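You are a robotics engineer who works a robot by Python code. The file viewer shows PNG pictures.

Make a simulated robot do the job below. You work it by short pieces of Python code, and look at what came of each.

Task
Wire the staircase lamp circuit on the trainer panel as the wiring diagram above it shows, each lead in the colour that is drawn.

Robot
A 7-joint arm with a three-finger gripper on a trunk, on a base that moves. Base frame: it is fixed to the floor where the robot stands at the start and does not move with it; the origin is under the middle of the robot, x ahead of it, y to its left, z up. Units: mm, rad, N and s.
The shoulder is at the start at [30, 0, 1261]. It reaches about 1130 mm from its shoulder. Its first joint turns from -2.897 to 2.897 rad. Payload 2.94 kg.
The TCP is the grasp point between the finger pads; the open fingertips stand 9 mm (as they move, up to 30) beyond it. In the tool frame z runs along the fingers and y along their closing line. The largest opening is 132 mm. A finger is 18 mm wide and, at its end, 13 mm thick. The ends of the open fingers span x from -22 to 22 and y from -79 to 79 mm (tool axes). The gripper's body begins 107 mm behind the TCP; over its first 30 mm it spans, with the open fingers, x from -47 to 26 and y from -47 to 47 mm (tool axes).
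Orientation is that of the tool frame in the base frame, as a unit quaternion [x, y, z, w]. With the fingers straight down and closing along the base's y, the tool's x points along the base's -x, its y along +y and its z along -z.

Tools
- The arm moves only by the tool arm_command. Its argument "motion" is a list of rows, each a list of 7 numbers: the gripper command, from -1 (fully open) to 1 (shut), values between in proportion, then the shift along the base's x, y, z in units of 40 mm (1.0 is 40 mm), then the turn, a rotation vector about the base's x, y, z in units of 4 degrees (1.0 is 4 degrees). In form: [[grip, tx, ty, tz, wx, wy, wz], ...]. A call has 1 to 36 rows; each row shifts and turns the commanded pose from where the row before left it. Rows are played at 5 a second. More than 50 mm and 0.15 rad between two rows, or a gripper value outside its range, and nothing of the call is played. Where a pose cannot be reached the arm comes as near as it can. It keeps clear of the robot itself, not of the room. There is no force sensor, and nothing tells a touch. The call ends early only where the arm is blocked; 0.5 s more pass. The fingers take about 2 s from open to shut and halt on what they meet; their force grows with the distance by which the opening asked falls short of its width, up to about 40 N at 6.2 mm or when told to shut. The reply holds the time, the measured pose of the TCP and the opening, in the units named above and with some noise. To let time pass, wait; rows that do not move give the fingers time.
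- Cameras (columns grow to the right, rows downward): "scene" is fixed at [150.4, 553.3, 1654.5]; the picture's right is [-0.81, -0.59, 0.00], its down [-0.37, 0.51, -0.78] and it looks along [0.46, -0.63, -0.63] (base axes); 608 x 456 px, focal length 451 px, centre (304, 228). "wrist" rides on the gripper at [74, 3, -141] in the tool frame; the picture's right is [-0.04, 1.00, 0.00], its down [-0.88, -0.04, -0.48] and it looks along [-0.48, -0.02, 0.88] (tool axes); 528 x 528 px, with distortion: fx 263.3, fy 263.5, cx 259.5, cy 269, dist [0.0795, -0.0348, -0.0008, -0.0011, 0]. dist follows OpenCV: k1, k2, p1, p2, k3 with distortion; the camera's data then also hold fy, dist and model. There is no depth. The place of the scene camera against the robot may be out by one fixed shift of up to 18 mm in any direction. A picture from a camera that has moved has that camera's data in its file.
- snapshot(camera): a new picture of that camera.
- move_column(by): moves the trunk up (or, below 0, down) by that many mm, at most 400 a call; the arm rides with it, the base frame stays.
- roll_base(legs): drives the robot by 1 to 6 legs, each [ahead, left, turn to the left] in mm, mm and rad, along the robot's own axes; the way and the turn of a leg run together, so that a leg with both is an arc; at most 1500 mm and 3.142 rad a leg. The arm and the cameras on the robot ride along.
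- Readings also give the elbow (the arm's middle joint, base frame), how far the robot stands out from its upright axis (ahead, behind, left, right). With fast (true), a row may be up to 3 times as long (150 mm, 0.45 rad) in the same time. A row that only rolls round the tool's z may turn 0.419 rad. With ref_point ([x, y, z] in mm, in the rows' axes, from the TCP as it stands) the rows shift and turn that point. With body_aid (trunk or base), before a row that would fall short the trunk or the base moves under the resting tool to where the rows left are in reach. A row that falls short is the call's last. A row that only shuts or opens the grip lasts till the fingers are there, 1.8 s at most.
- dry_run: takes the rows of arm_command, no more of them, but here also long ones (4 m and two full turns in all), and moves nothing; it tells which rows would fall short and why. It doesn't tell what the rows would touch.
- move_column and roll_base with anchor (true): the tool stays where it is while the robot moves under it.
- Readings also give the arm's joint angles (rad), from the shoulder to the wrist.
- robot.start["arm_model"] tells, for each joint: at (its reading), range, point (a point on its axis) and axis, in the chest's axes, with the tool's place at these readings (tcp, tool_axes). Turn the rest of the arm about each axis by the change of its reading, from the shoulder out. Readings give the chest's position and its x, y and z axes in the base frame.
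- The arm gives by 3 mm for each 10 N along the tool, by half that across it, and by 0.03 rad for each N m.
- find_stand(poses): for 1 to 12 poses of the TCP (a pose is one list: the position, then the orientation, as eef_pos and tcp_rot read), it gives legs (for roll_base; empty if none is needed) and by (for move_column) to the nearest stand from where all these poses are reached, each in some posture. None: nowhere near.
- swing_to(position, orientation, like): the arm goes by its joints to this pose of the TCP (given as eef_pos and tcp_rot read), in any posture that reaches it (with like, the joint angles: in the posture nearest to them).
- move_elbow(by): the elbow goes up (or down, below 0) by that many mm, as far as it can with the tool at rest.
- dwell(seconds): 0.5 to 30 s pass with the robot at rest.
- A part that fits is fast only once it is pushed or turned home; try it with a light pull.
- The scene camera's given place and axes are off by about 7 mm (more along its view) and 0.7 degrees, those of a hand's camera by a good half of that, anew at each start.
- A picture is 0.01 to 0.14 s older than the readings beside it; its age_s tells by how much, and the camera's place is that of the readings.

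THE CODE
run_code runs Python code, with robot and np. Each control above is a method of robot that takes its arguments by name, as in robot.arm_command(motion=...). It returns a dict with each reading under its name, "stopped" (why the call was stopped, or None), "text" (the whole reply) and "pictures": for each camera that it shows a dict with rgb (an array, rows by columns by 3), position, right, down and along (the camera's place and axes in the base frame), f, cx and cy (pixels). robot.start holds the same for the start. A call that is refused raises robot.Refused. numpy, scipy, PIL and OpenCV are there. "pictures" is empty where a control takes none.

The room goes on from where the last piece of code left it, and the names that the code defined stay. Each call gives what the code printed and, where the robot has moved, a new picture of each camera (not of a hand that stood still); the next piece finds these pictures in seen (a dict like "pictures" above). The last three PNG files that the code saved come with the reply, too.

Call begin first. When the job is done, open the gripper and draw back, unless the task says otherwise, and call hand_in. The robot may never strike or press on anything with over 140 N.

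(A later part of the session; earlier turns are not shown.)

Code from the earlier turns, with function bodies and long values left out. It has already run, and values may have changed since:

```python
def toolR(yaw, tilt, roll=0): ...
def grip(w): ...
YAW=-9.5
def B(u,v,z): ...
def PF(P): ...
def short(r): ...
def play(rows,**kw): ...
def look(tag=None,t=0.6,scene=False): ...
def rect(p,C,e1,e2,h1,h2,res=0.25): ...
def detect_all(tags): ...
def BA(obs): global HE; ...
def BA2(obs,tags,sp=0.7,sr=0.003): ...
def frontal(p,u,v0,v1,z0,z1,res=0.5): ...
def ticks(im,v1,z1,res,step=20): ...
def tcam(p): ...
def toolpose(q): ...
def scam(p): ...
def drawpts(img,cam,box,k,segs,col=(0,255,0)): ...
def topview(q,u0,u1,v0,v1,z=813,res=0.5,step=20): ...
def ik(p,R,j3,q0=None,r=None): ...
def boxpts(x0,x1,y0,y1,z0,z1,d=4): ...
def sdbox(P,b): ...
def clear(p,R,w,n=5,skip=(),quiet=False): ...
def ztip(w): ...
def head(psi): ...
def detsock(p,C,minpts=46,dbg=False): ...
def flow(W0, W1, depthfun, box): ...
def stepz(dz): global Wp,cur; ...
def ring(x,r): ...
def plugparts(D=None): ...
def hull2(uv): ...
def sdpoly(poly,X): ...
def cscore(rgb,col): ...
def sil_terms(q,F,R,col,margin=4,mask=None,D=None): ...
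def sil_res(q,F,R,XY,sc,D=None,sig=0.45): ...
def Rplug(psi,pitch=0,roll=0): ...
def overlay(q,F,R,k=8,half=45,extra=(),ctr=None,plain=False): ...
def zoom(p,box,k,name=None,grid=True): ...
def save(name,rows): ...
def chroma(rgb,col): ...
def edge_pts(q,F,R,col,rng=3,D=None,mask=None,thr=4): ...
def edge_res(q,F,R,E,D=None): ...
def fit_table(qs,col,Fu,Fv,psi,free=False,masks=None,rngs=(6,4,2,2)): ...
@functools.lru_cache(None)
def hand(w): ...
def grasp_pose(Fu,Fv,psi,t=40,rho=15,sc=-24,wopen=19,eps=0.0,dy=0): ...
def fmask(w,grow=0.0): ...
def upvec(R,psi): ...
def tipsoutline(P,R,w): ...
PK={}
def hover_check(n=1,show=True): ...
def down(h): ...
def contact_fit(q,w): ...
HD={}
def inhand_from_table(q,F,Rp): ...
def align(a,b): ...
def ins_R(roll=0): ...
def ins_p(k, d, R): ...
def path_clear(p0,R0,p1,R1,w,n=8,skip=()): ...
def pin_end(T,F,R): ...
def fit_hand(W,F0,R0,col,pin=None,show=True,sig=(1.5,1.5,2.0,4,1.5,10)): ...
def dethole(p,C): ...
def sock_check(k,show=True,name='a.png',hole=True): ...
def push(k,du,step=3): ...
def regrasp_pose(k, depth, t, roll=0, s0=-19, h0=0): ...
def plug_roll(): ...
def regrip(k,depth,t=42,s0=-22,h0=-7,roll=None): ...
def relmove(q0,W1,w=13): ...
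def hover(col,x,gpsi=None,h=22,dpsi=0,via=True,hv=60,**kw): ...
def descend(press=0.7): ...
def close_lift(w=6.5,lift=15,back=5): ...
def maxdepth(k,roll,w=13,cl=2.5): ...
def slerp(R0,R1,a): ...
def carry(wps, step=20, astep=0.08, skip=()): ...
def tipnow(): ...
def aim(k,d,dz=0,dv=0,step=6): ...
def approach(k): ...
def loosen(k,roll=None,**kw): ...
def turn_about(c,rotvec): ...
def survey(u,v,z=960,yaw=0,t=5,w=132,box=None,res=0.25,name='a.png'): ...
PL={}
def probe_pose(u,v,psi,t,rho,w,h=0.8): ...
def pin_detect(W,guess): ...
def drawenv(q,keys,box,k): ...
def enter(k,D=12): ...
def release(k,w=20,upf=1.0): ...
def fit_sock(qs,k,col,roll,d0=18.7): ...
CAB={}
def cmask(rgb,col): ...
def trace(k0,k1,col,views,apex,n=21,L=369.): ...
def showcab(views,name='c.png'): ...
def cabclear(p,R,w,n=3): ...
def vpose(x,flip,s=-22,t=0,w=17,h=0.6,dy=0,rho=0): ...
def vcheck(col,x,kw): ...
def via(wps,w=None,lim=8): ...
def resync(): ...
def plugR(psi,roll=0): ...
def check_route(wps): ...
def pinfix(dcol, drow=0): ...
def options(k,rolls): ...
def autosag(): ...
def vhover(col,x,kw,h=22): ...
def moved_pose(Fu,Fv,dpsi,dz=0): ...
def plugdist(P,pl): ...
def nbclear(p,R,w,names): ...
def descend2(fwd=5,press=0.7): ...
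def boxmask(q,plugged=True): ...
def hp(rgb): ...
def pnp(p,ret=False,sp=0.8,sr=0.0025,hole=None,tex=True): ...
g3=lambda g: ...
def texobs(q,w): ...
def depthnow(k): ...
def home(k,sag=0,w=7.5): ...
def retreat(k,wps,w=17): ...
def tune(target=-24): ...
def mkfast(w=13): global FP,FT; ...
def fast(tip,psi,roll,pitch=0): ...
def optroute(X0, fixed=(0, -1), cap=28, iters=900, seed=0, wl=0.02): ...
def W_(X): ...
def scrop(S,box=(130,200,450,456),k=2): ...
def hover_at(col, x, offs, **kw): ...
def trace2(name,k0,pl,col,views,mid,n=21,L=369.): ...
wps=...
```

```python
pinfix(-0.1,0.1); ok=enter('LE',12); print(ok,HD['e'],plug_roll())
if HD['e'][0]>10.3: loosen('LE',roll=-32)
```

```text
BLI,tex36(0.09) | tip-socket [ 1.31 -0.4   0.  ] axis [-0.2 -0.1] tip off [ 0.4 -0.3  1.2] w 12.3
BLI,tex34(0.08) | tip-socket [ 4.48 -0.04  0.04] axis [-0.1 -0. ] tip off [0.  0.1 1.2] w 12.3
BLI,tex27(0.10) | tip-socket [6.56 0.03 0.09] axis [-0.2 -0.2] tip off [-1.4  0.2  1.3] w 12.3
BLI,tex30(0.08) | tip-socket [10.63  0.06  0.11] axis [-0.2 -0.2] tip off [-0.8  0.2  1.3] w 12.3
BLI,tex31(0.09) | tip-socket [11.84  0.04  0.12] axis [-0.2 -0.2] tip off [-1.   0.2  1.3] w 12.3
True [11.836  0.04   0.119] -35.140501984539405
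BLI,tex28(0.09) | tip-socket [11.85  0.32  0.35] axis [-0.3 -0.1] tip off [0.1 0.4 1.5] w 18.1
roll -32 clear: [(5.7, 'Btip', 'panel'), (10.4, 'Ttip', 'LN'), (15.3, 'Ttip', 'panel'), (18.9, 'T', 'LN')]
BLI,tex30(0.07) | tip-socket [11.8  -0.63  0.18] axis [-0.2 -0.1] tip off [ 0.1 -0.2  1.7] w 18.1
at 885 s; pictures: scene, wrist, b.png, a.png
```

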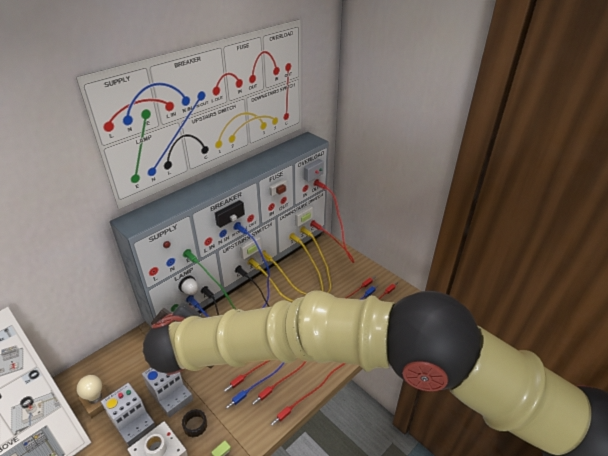

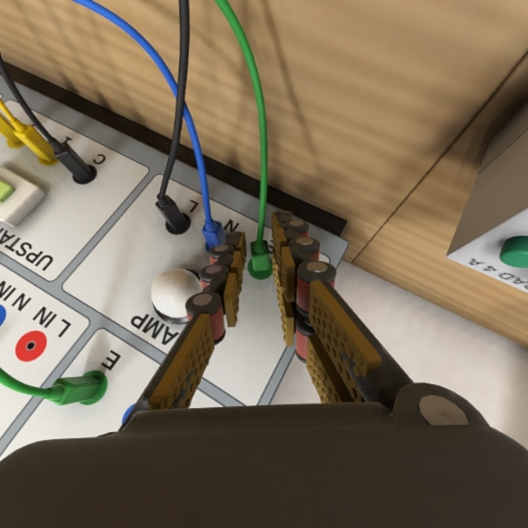

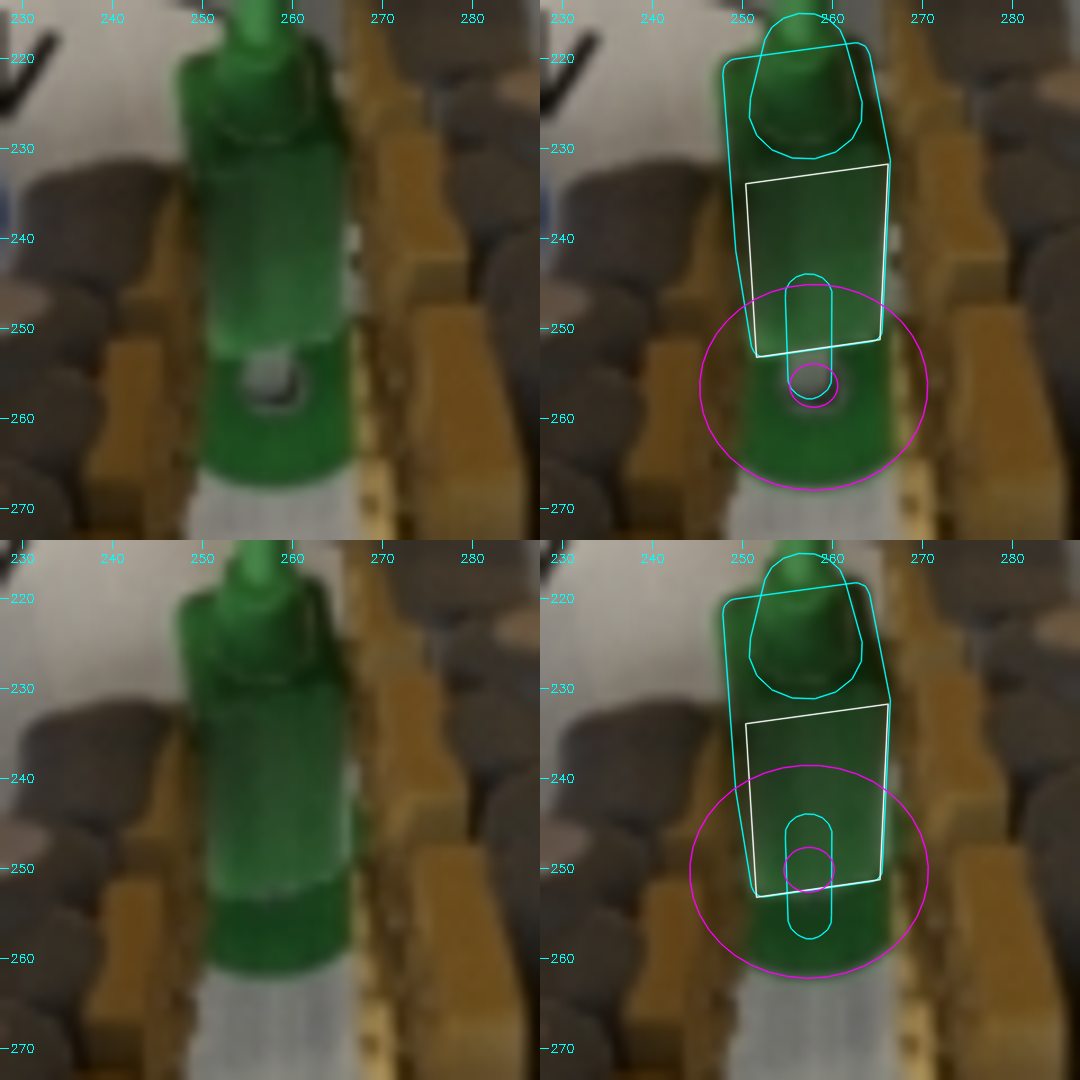

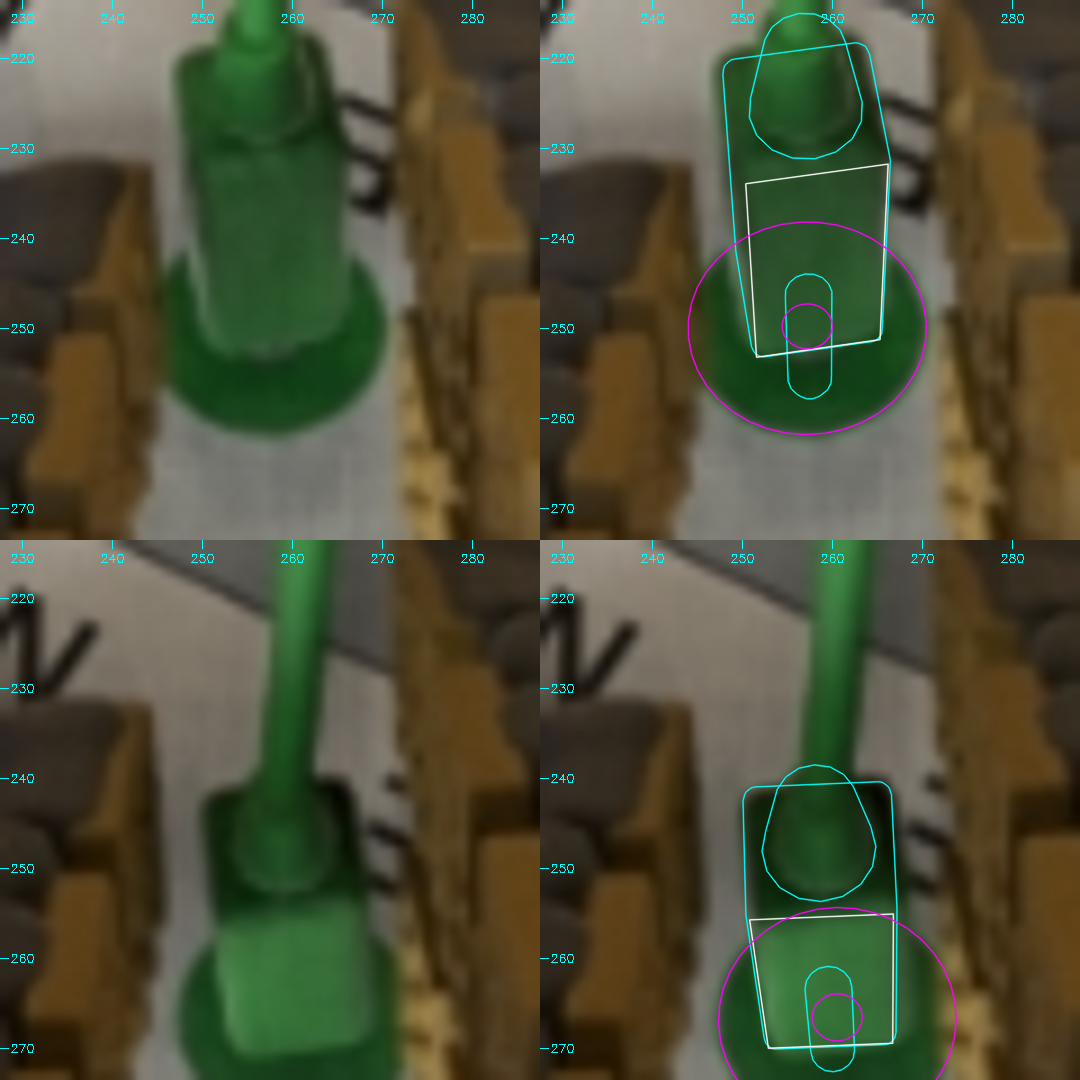

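```python
print(home('LE',sag=0.5))
rows=retreat('LE',[(-14,6,10),(-40,18,40),(-80,20,95)],w=19)
```

```text
BLI,tex31(0.07) | tip-socket [12.15 -0.01  0.53] axis [ 0.  -0.1] tip off [ 0.4 -0.2  2.3] w 12.0
BLI,tex30(0.08) | tip-socket [18.39  0.05  0.27] axis [-0.4 -0.4] tip off [-5.3 -0.1  2. ] w 12.0
push log (asked, moved) [(3.0, 0.4), (6.0, 1.9), (8.0, 5.0), (10.0, 6.2), (12.0, 6.2)] depth 12.1 -> 18.3 pull moved -0.15 after 0.0 ['BLI', 'tex32(0.06)']
True
(-14, 6, 10) 7.0 (17, 'Ttip', 'LN-BNO')
(-40, 18, 40) 15.5 (35, 'Ttip', 'LN-BNO')
(-80, 20, 95) 36.7 (78, 'Ttip', 'LN-BNO')
at 897 s; pictures: scene, wrist, b.png
```

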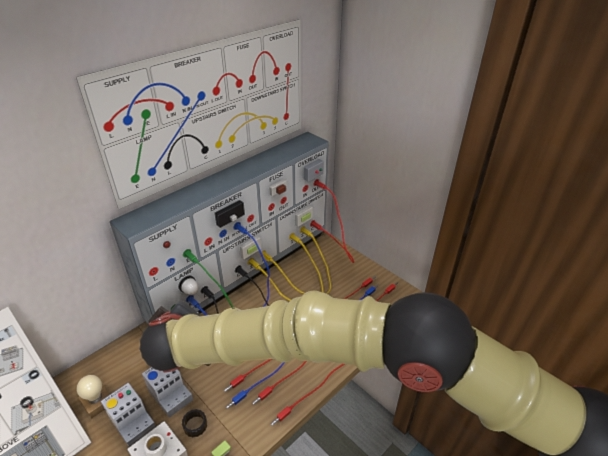

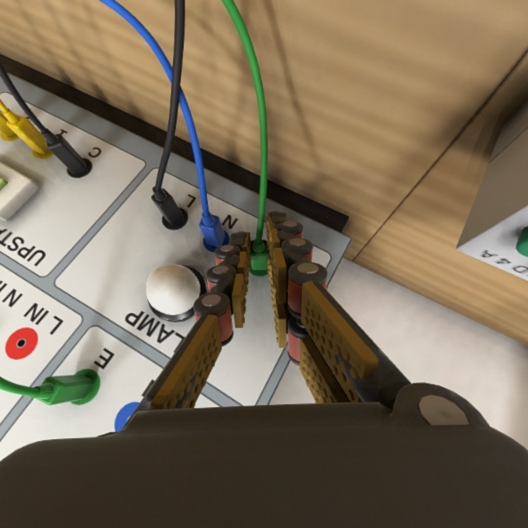

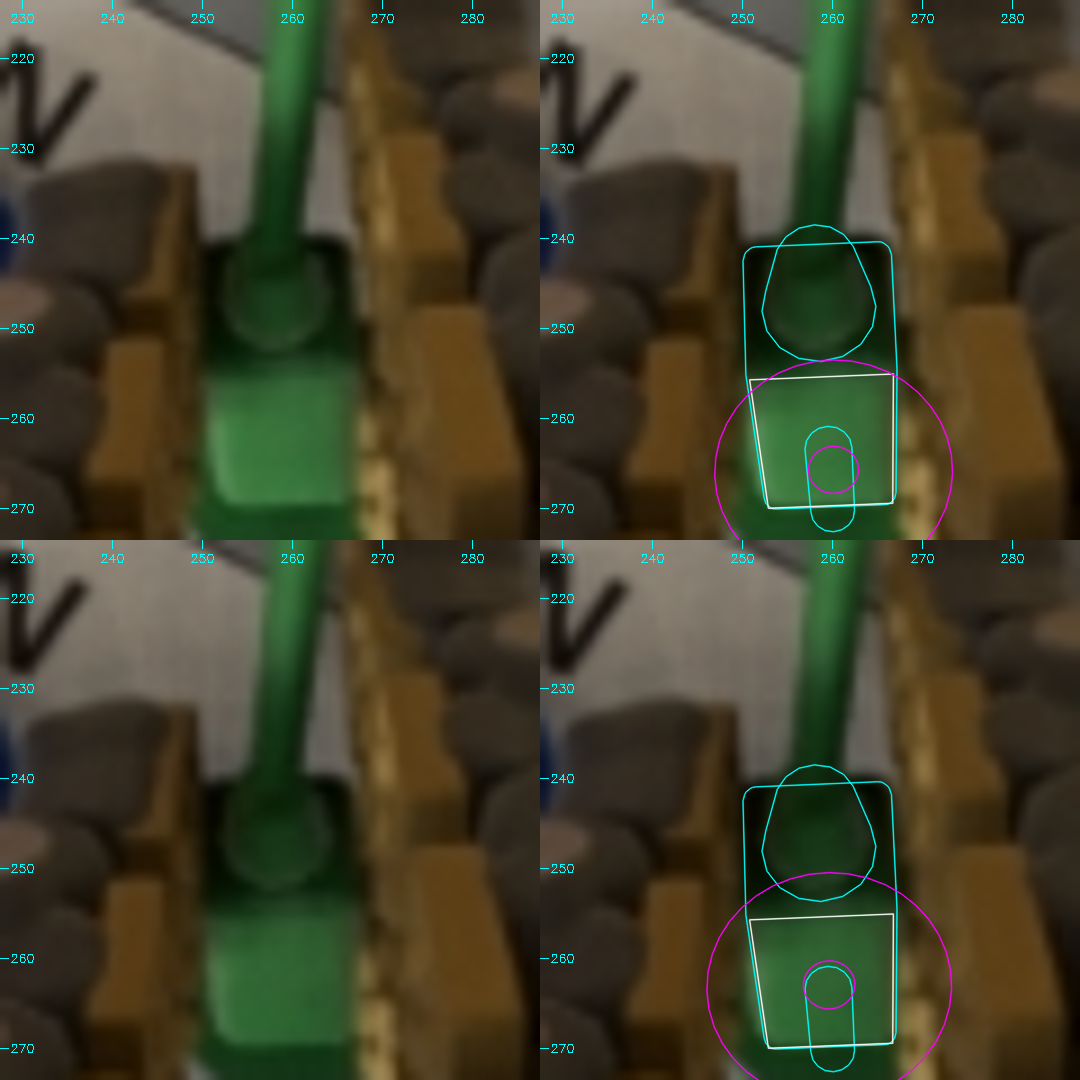

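```python
grip(19); play(rows)
via([((-235,235,1020),toolR(YAW,25,-10))],19)
qa=survey(-260,190,1000,yaw=0,t=20,w=132); Sa=scam(qa['S'])
qb=survey(-260,-110,1000,yaw=0,t=18,w=132); Sb=scam(qb['S'])
trace('SE','LE','green',[qa,qb,Sb],(-160,160,860)); trace('LL','UC','black',[qa,qb,Sb],(-181,124,819)); trace('LN','BNO','blue',[qa,qb,Sb],(-122,99,842))
showcab([qa,qb,Sb])
for n,c,q in (('r6L','red',qa),('b7L','blue',qa),('r8L','red',qa),('r10L','red',qa),('r6R','red',qb),('b7R','blue',qb),('r8R','red',qb),('r10R','red',qb)):
    xx,F_,Rp_,e=fit_table([q],c,*PL[n],masks=[fmask(131)]); print(n,np.round(PL[n],1),xx.round(1),e)
    if e[1]<0.55: PL[n]=tuple(xx)
```

```text
via [76.7]
[]
[]
SE LE [[-38, 175, 1006], [-74, 174, 998], [-106, 170, 981], [-130, 168, 954], [-149, 164, 923], [-158, 161, 888], [-154, 174, 854], [-132, 198, 845], [-107, 214, 867], [-75, 228, 879], [-38, 232, 876]]
LL UC [[-38, 152, 876], [-70, 165, 862], [-103, 174, 847], [-137, 178, 834], [-166, 160, 819], [-182, 126, 818], [-174, 92, 831], [-147, 71, 847], [-112, 61, 860], [-76, 53, 870], [-38, 52, 876]]
LN BNO [[-38, 192, 876], [-72, 188, 864], [-99, 169, 848], [-115, 137, 840], [-124, 101, 842], [-124, 68, 859], [-113, 47, 888], [-100, 37, 922], [-89, 38, 957], [-70, 38, 988], [-38, 40, 1006]]
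r6L [-207.   238.4   88.8] [-208.   238.3   89.5] (44, 0.05)
b7L [-239.8  258.    90.4] [-240.6  257.6   90.4] (48, 0.08)
r8L [-269.8  214.2   90.5] [-270.4  213.9   90.2] (52, 0.08)
r10L [-329.5  216.8   89. ] [-329.8  216.5   89.1] (63, 0.35)
r6R [-215.4 -212.4  -91.6] [-216.2 -211.4  -91.4] (47, 0.08)
b7R [-240.  -193.4  -89.5] [-240.8 -192.5  -89.6] (49, 0.08)
r8R [-270.1 -237.4  -89.8] [-270.7 -236.3  -89.5] (54, 0.12)
r10R [-337.1 -234.8  -90.3] [-338.  -233.8  -91.1] (70, 0.14)
at 909 s; pictures: scene, wrist, c.png
```

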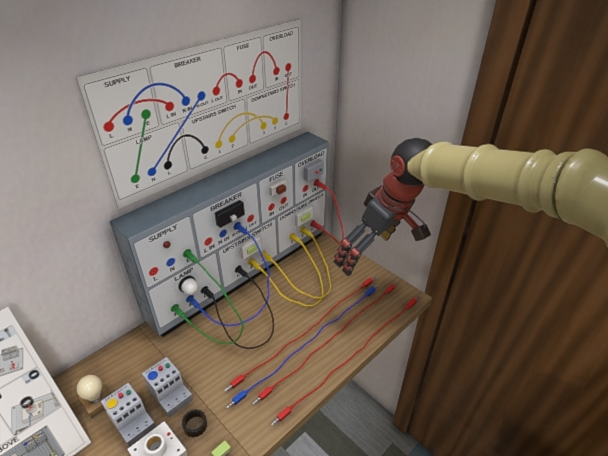

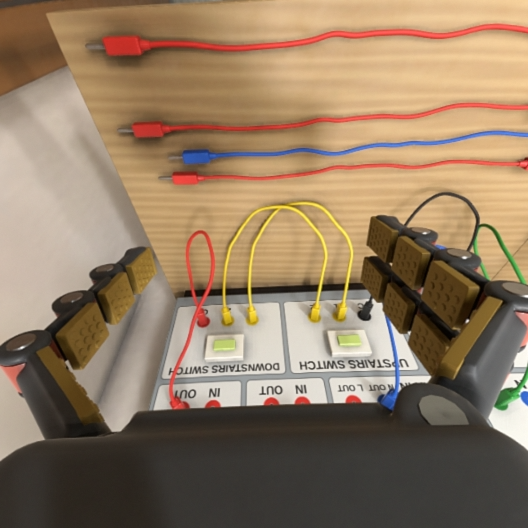

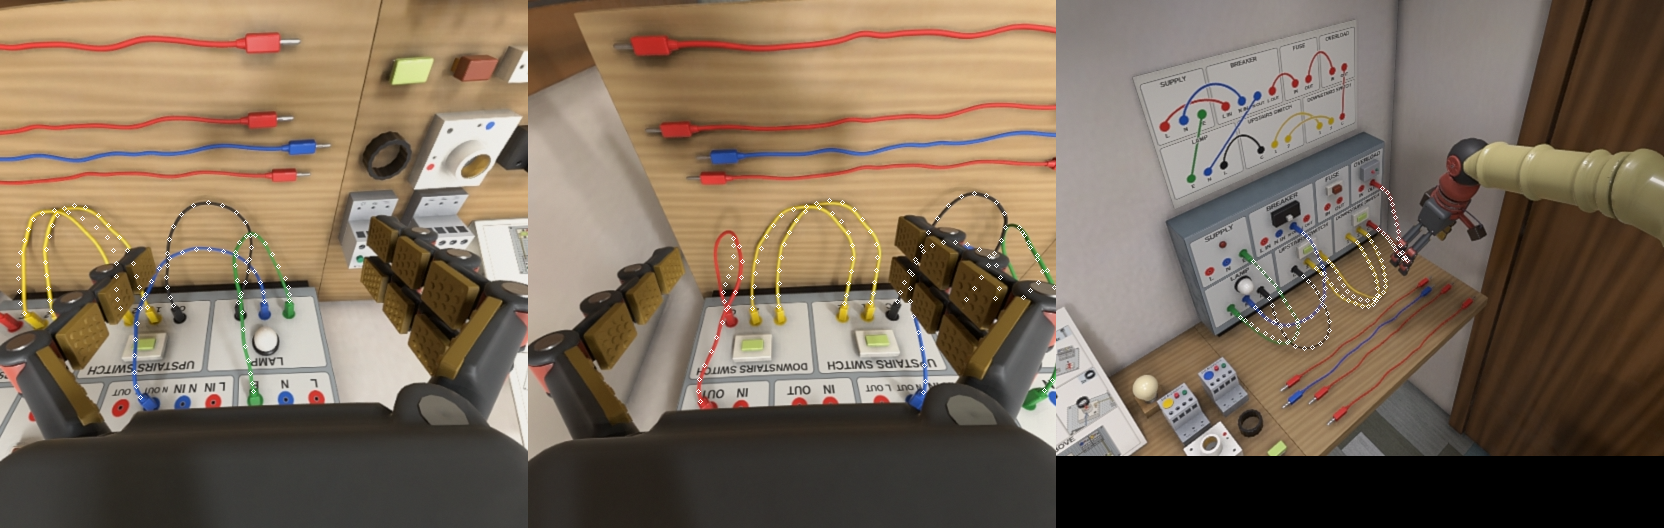

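```python
x=PL['b7R']
pg,Rg,dep=grasp_pose(*x,t=38,rho=10,wopen=17,dy=-1); print(nbclear(pg,Rg,17,['r6R','r8R']),cabclear(pg,Rg,17,2))
P=PF(pg+Rg.apply(np.vstack([hand(17)[k] for k in('Atip','Ttip','Btip')]))); m=P[:,2]<807; print(P[m,0].min(),P[m,0].max(),P[m,1].min(),P[m,1].max())
save('c.png',[topview(qb,-290,-190,-250,-110,z=804,res=0.16,step=10)])
grip(17)
hover_at('blue',x,[(80,25,-15),(16,0,0)],t=38,rho=10,sc=-24,wopen=17,dy=-1)
```

```text
[(5.6, 'Atip', 'r6R'), (6.6, 'Btip', 'r6R'), (15.5, 'Ttip', 'r8R'), (26.7, 'A', 'r6R')] [(51, 'B', 'DC-OO'), (59, 'A', 'DC-OO')]
-263.84012074507103 -219.54634742891275 -172.6913936738393 -154.0406668783039
(80, 25, -15) 78.8 (73, 'Btip', 'DC-OO')
(16, 0, 0) 15.8 (49, 'B', 'DC-OO')
[0.183, 0.178, 0.592, 1.506, -0.888, 0.899, 2.194]
sockets [] fit [-238.107 -193.731  -89.852] (58, 0.21) to go (fwd,left,up) [  0.4    -0.806 -17.366] rot [-0.395 -0.057 -0.146] off [ 3.449 -0.833  1.485] depth 5.4
at 915 s; pictures: scene, wrist, c.png, a.png
```

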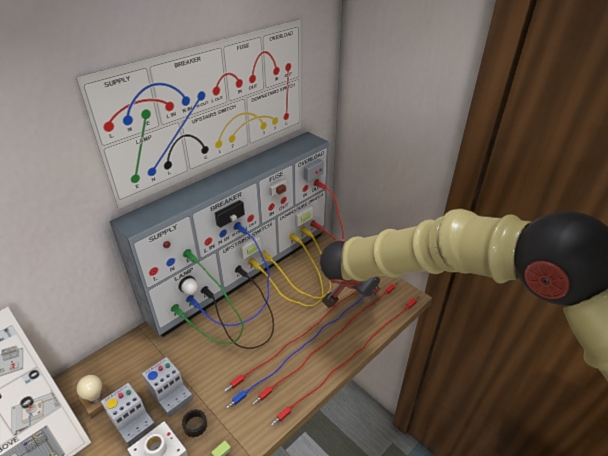

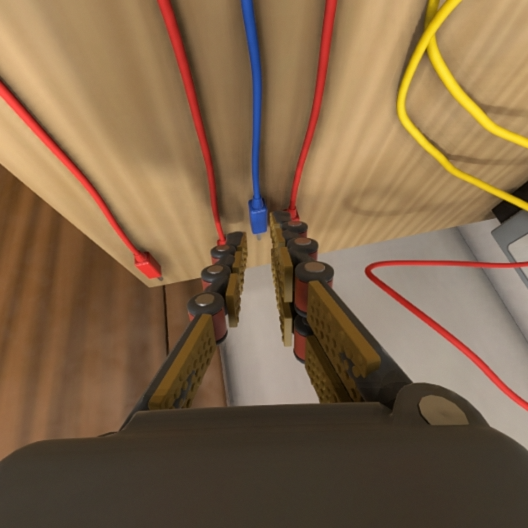

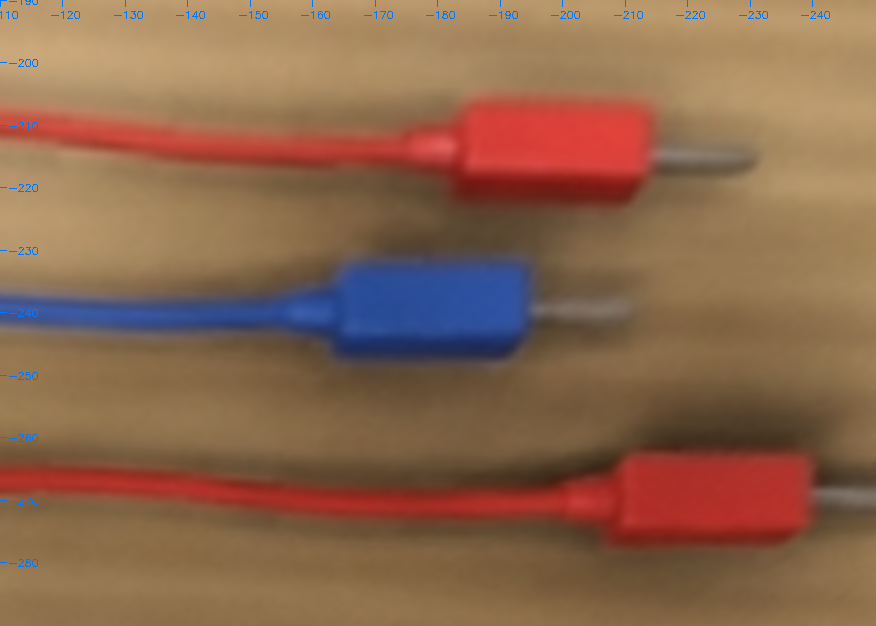

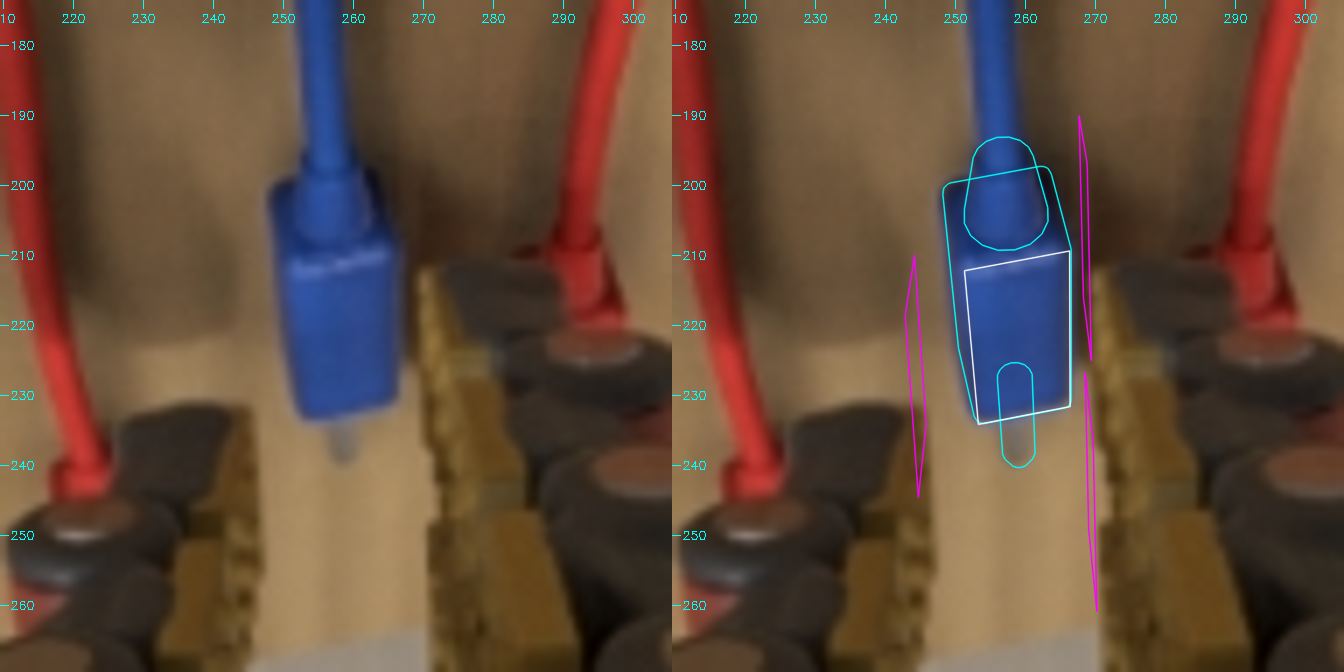

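```python
descend()
```

```text
sockets [] fit [-238.81  -193.851  -90.436] (55, 0.28) to go (fwd,left,up) [ 0.011  0.529 -7.905] rot [ 0.048  0.221 -0.801] off [ 2.58  -0.867  1.3  ] depth 5.4
sockets [] fit [-239.258 -193.202  -90.115] (53, 0.23) to go (fwd,left,up) [ 1.019 -0.496 -0.368] rot [-0.135  0.155 -0.44 ] off [2.242 0.756 2.484] depth 5.4
low was 0.5 fit [-239.311 -192.307  -89.985] (55, 0.23) sc -24.2 thumb corner above axis 0.8
w 16.6
at 918 s; pictures: scene, wrist, a.png
```

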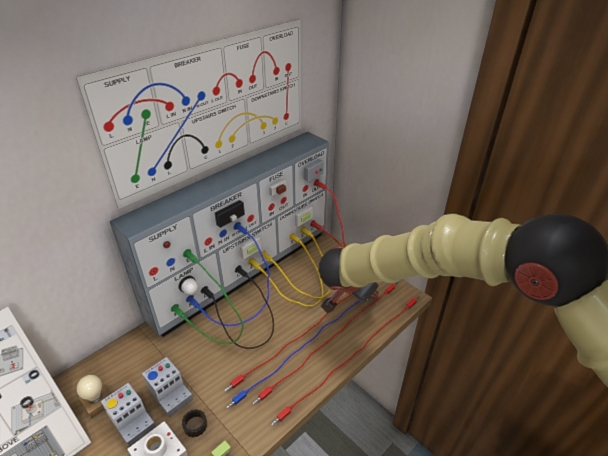

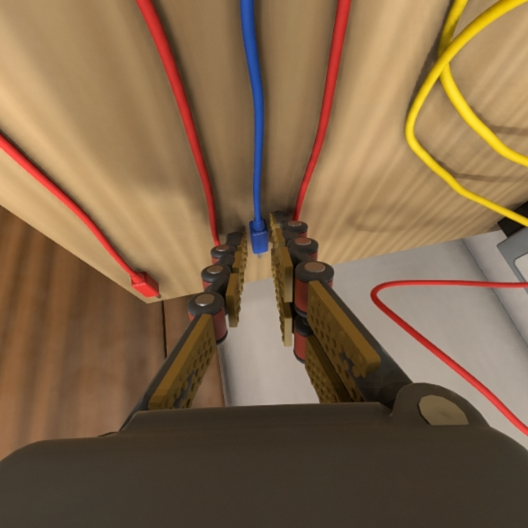

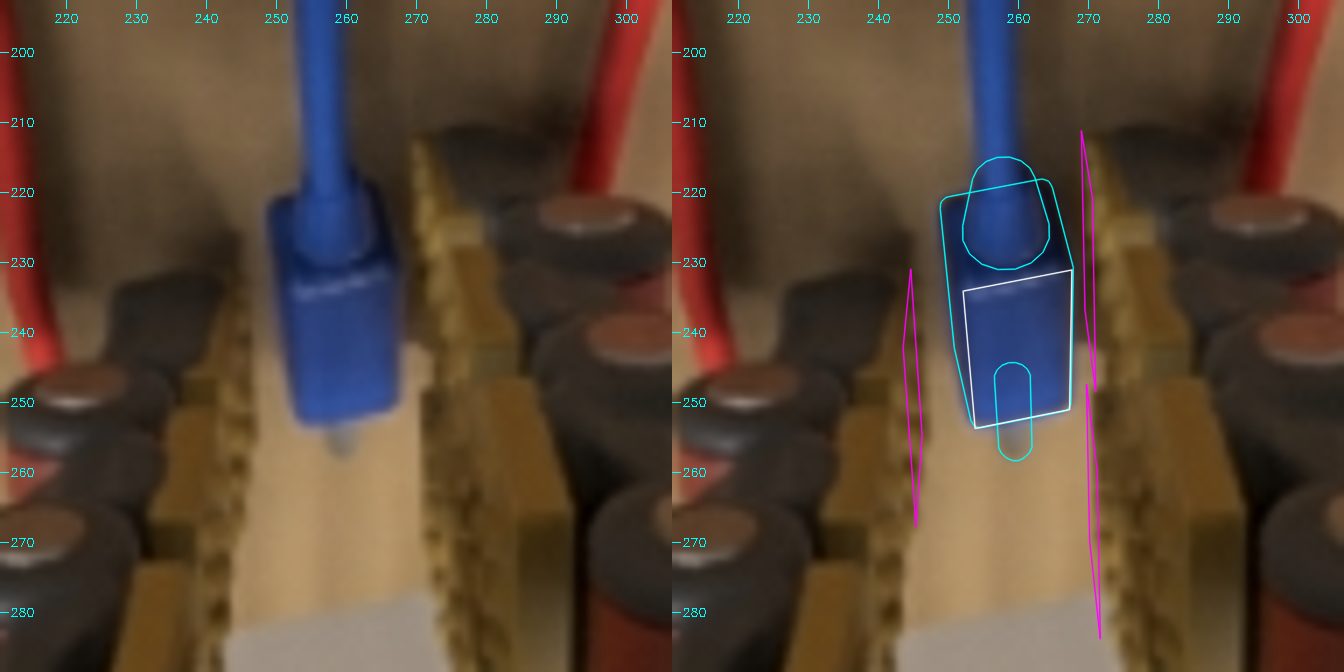

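```python
close_lift(lift=15,back=0)
def opts(k,rolls,dr=-5):
    for ro in rolls:
        R=ins_R(ro); print(ro,maxdepth(k,ro),end=' '); clear(ins_p(k,12,R),R,18,3)
        p,R=regrasp_pose(k,18.7,42,ro+dr,-22,-7); print('   regrip',end=' '); clear(p,R,11,3); p,R=regrasp_pose(k,11.3,42,ro+dr,-22,-7); print('   open',end=' '); clear(p,R,18,3); print('   ',cabclear(p,R,18,1))
opts('BNI',(-35,-42,-50,-58))
```

```text
w 12.7 12.7
pin seen at [258.08  257.717] 0.24
in hand: change [-0.236 -0.494 -0.622 -0.554  2.344  2.749] 57 0.31 tip [-24.175  -1.056  53.968] end px [258.132 257.746] tilt 40.0 yaw -1.0
-35 16.7 clear: [(7.0, 'Btip', 'panel'), (7.5, 'Ttip', 'brk'), (8.9, 'T', 'lever')]
   regrip clear: [(5.7, 'Btip', 'panel'), (10.0, 'T', 'lever'), (10.4, 'Ttip', 'BNO')]
   open clear: [(7.3, 'Ttip', 'BNO'), (12.3, 'T', 'lever'), (12.4, 'Btip', 'panel')]
    [(15, 'Ttip', 'LN-BNO')]
-42 16.7 clear: [(6.9, 'Ttip', 'brk'), (7.0, 'Btip', 'panel'), (12.8, 'Ttip', 'lever')]
   regrip clear: [(5.7, 'Btip', 'panel'), (10.8, 'Ttip', 'BNO'), (12.5, 'T', 'lever')]
   open clear: [(7.9, 'Ttip', 'BNO'), (12.4, 'Btip', 'panel'), (13.4, 'T', 'lever')]
    [(17, 'Ttip', 'LN-BNO')]
-50 16.7 clear: [(6.5, 'Ttip', 'brk'), (7.0, 'Btip', 'panel'), (13.8, 'T', 'brk')]
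   regrip clear: [(5.7, 'Btip', 'panel'), (11.7, 'Ttip', 'BNO'), (13.6, 'Ttip', 'brk')]
   open clear: [(9.6, 'Ttip', 'BNO'), (12.4, 'Btip', 'panel'), (15.2, 'Ttip', 'brk')]
    [(19, 'Ttip', 'LN-BNO')]
-58 16.7 clear: [(6.4, 'Ttip', 'brk'), (7.0, 'Btip', 'panel'), (13.8, 'T', 'brk')]
   regrip clear: [(5.7, 'Btip', 'panel'), (13.2, 'Ttip', 'brk'), (13.5, 'Ttip', 'BNO')]
   open clear: [(12.4, 'Btip', 'panel'), (12.5, 'Ttip', 'BNO'), (13.8, 'Ttip', 'brk')]
    [(16, 'B', 'SE-LE')]
at 921 s; pictures: scene, wrist, b.png
```

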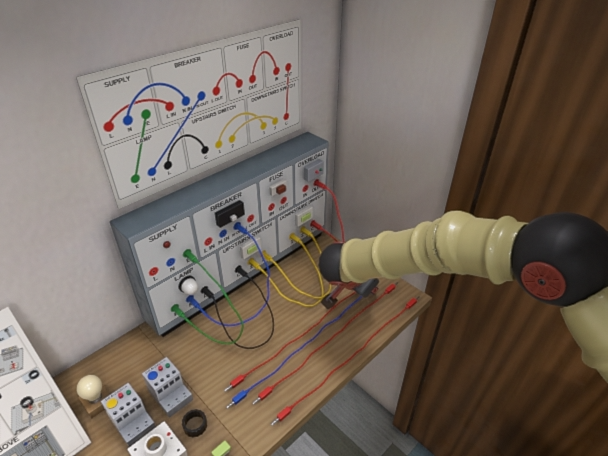

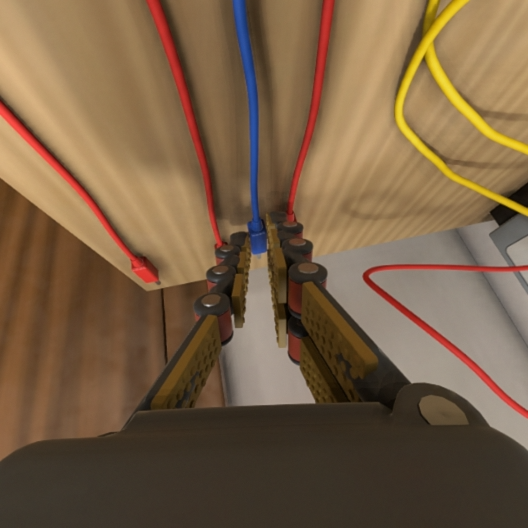

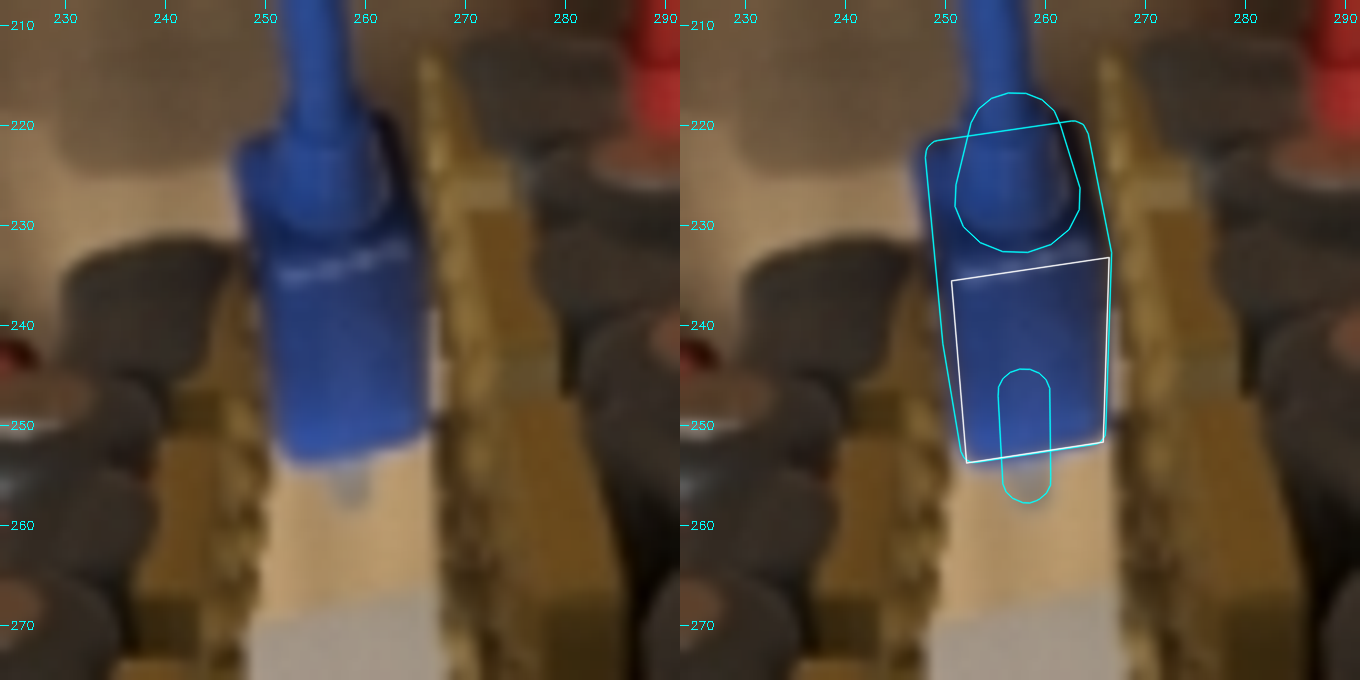

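```python
fit_hand(PK['Wb'],PK['F0'],PK['R0'],'blue',pin=(258.2,258.2),sig=(1.0,1.5,1.0,0.6,0.7,10))
wps=[((-240,-195,865),plugR(-85,8)),((-235,-125,950),plugR(-66,0)),((-205,-40,1020),plugR(-44,-12)),((-155,40,1040),plugR(-24,-28)),((-95,78,1022),plugR(-8,-42)),((-55,80,1008),plugR(-1,-47)),((-28,79.8,1005.8),ins_R(-47))]
check_route(wps)
for tip,R in wps: print(round(np.linalg.norm(B(*tip)-R.apply(HD['ax'])*56-B(-240,220,807))),end=' ')
carry(wps[:4],step=18); S1=look(scene=True)['S']
carry(wps[4:],step=12)
HD['k']='BNI'; sock_check('BNI')
save('c.png',[[scrop(S1)]])
```

```text
in hand: change [-0.12  -0.538 -0.227 -0.555  0.715  2.169] 58 0.32 tip [-24.422  -0.932  53.425] end px [258.28  258.243] tilt 38.4 yaw -0.7
(-240, -195, 865) 13.1 (47, 'B', 'DC-OO')
(-235, -125, 950) 57.5 (48, 'Btip', 'DC-OO')
(-205, -40, 1020) 141.5 (104, 'Btip', 'DC-OO')
(-155, 40, 1040) 128.6 (114, 'Btip', 'LN-BNO')
(-95, 78, 1022) 89.5 (69, 'B', 'SE-LE')
(-55, 80, 1008) 55.0 (49, 'B', 'SE-LE')
(-28, 79.8, 1005.8) 33.5 (38, 'Ttip', 'LN-BNO')
364 327 307 283 269 276 289 path [13.1, 57.5, 141.5, 128.6]
[-0.209, 0.166, 0.321, 1.401, -0.85, 1.171, 0.932] 12.3
path [89.5, 55.0, 33.5]
[-0.206, 0.365, 0.337, 1.278, -1.136, 0.984, 0.66] 12.3
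BLO,FI,FO,OI,BNI,tex33(0.07) | tip-socket [-26.87   0.62   1.98] axis [-0.4 -0.1] tip off [1.1 0.6 2. ] w 12.3
at 931 s; pictures: scene, wrist, b.png, a.png, c.png
```

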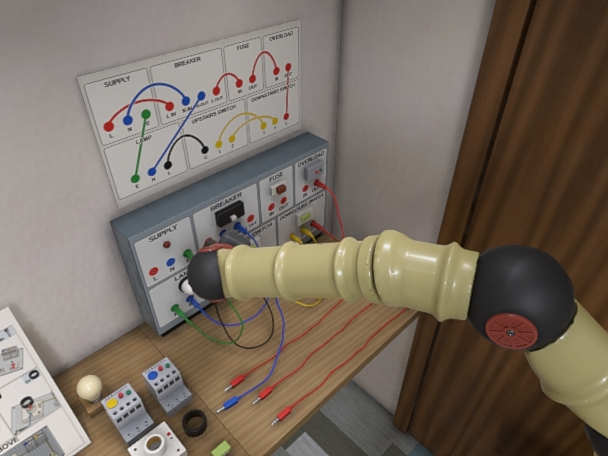

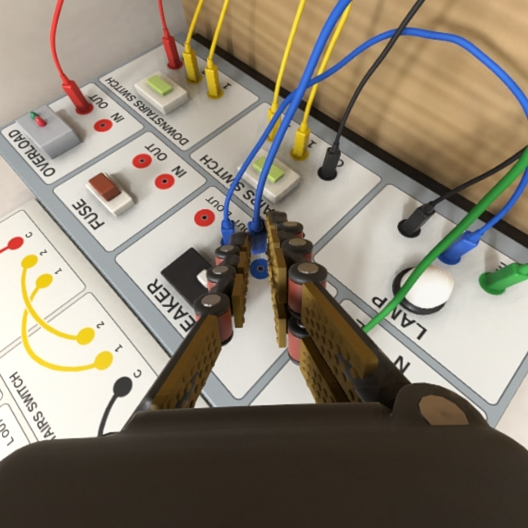

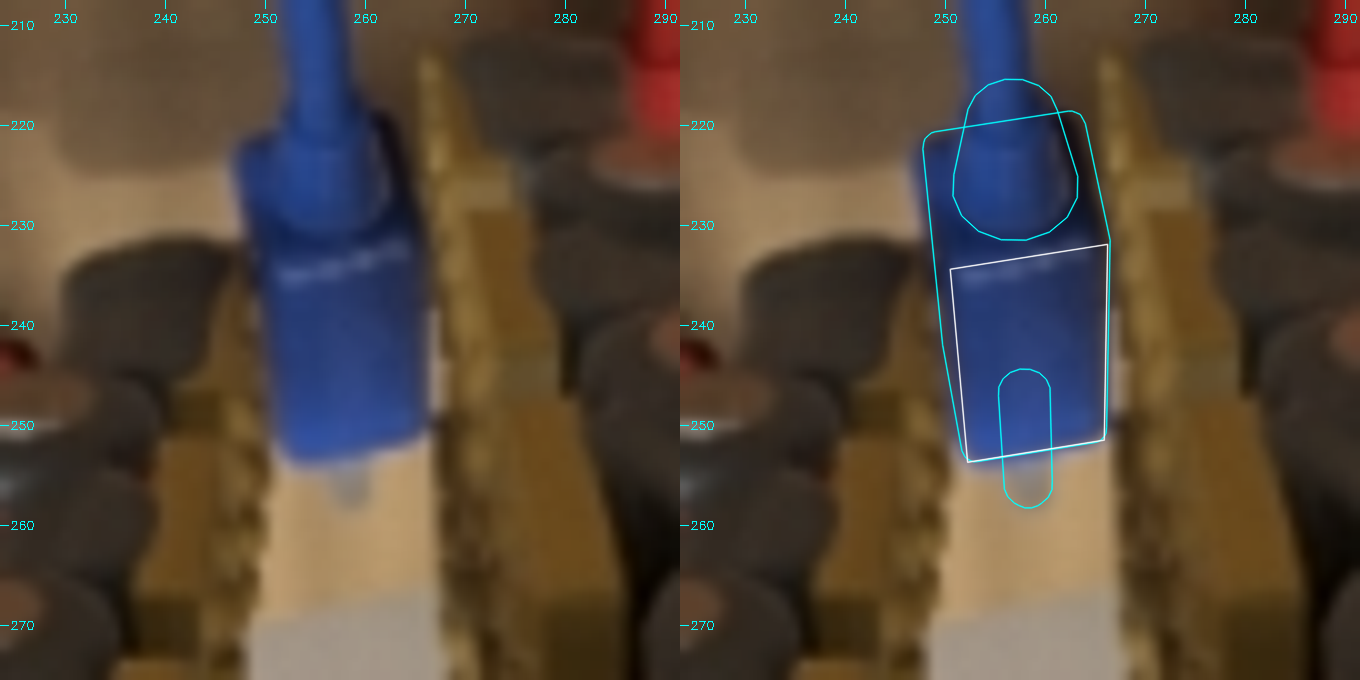

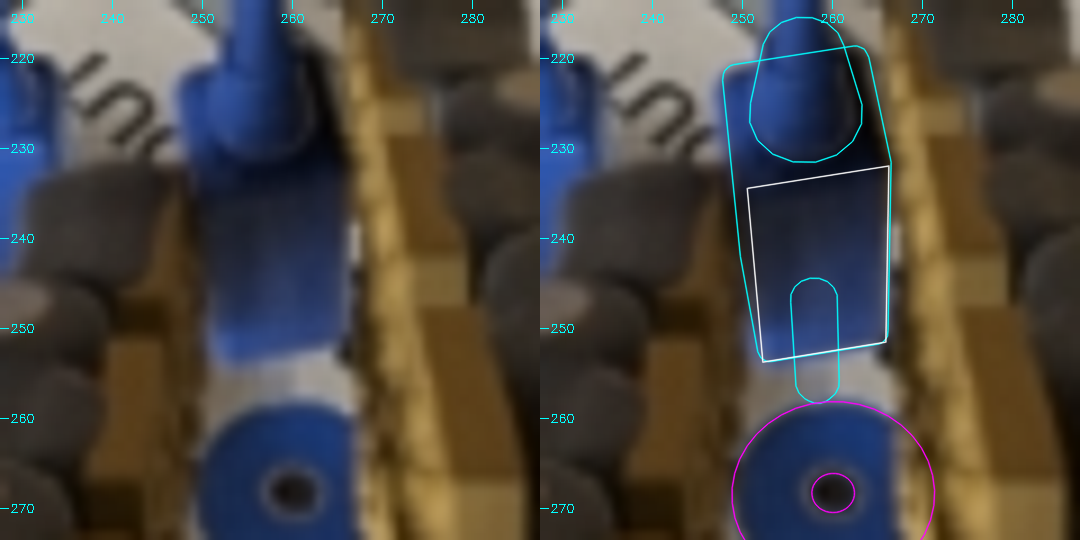

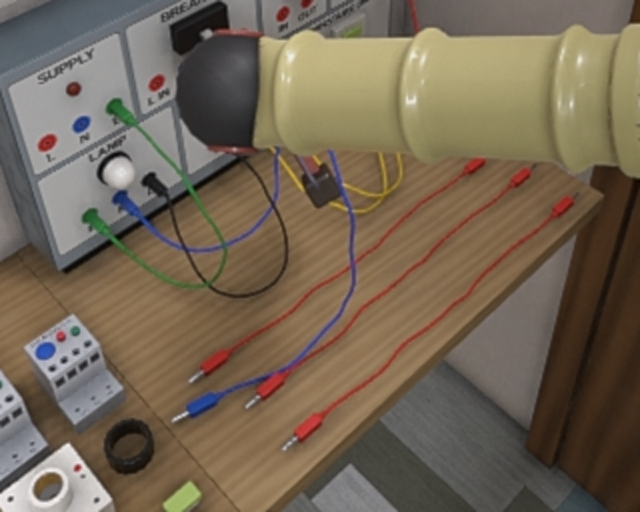

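```python
approach('BNI')
```

```text
BLO,FI,FO,OI,BNI,tex43(0.07) | tip-socket [-13.08  -0.51   0.22] axis [-0.4 -0.1] tip off [1.  0.1 2.2] w 12.3
BLO,FI,FO,OI,BNI,tex42(0.09) | tip-socket [-8.17  0.48 -0.48] axis [-0.4 -0.2] tip off [0.9 0.6 1.7] w 12.3
BLO,FI,FO,OI,BNI,tex45(0.07) | tip-socket [-7.33  0.08  0.7 ] axis [-0.3 -0.1] tip off [1.  0.7 2.4] w 12.3
BLO,FI,FO,OI,tex46(0.09) | tip-socket [-3.02 -0.32  0.04] axis [-0.3 -0.1] tip off [1.  0.3 2.5] w 12.3
at 936 s; pictures: scene, wrist, a.png
```

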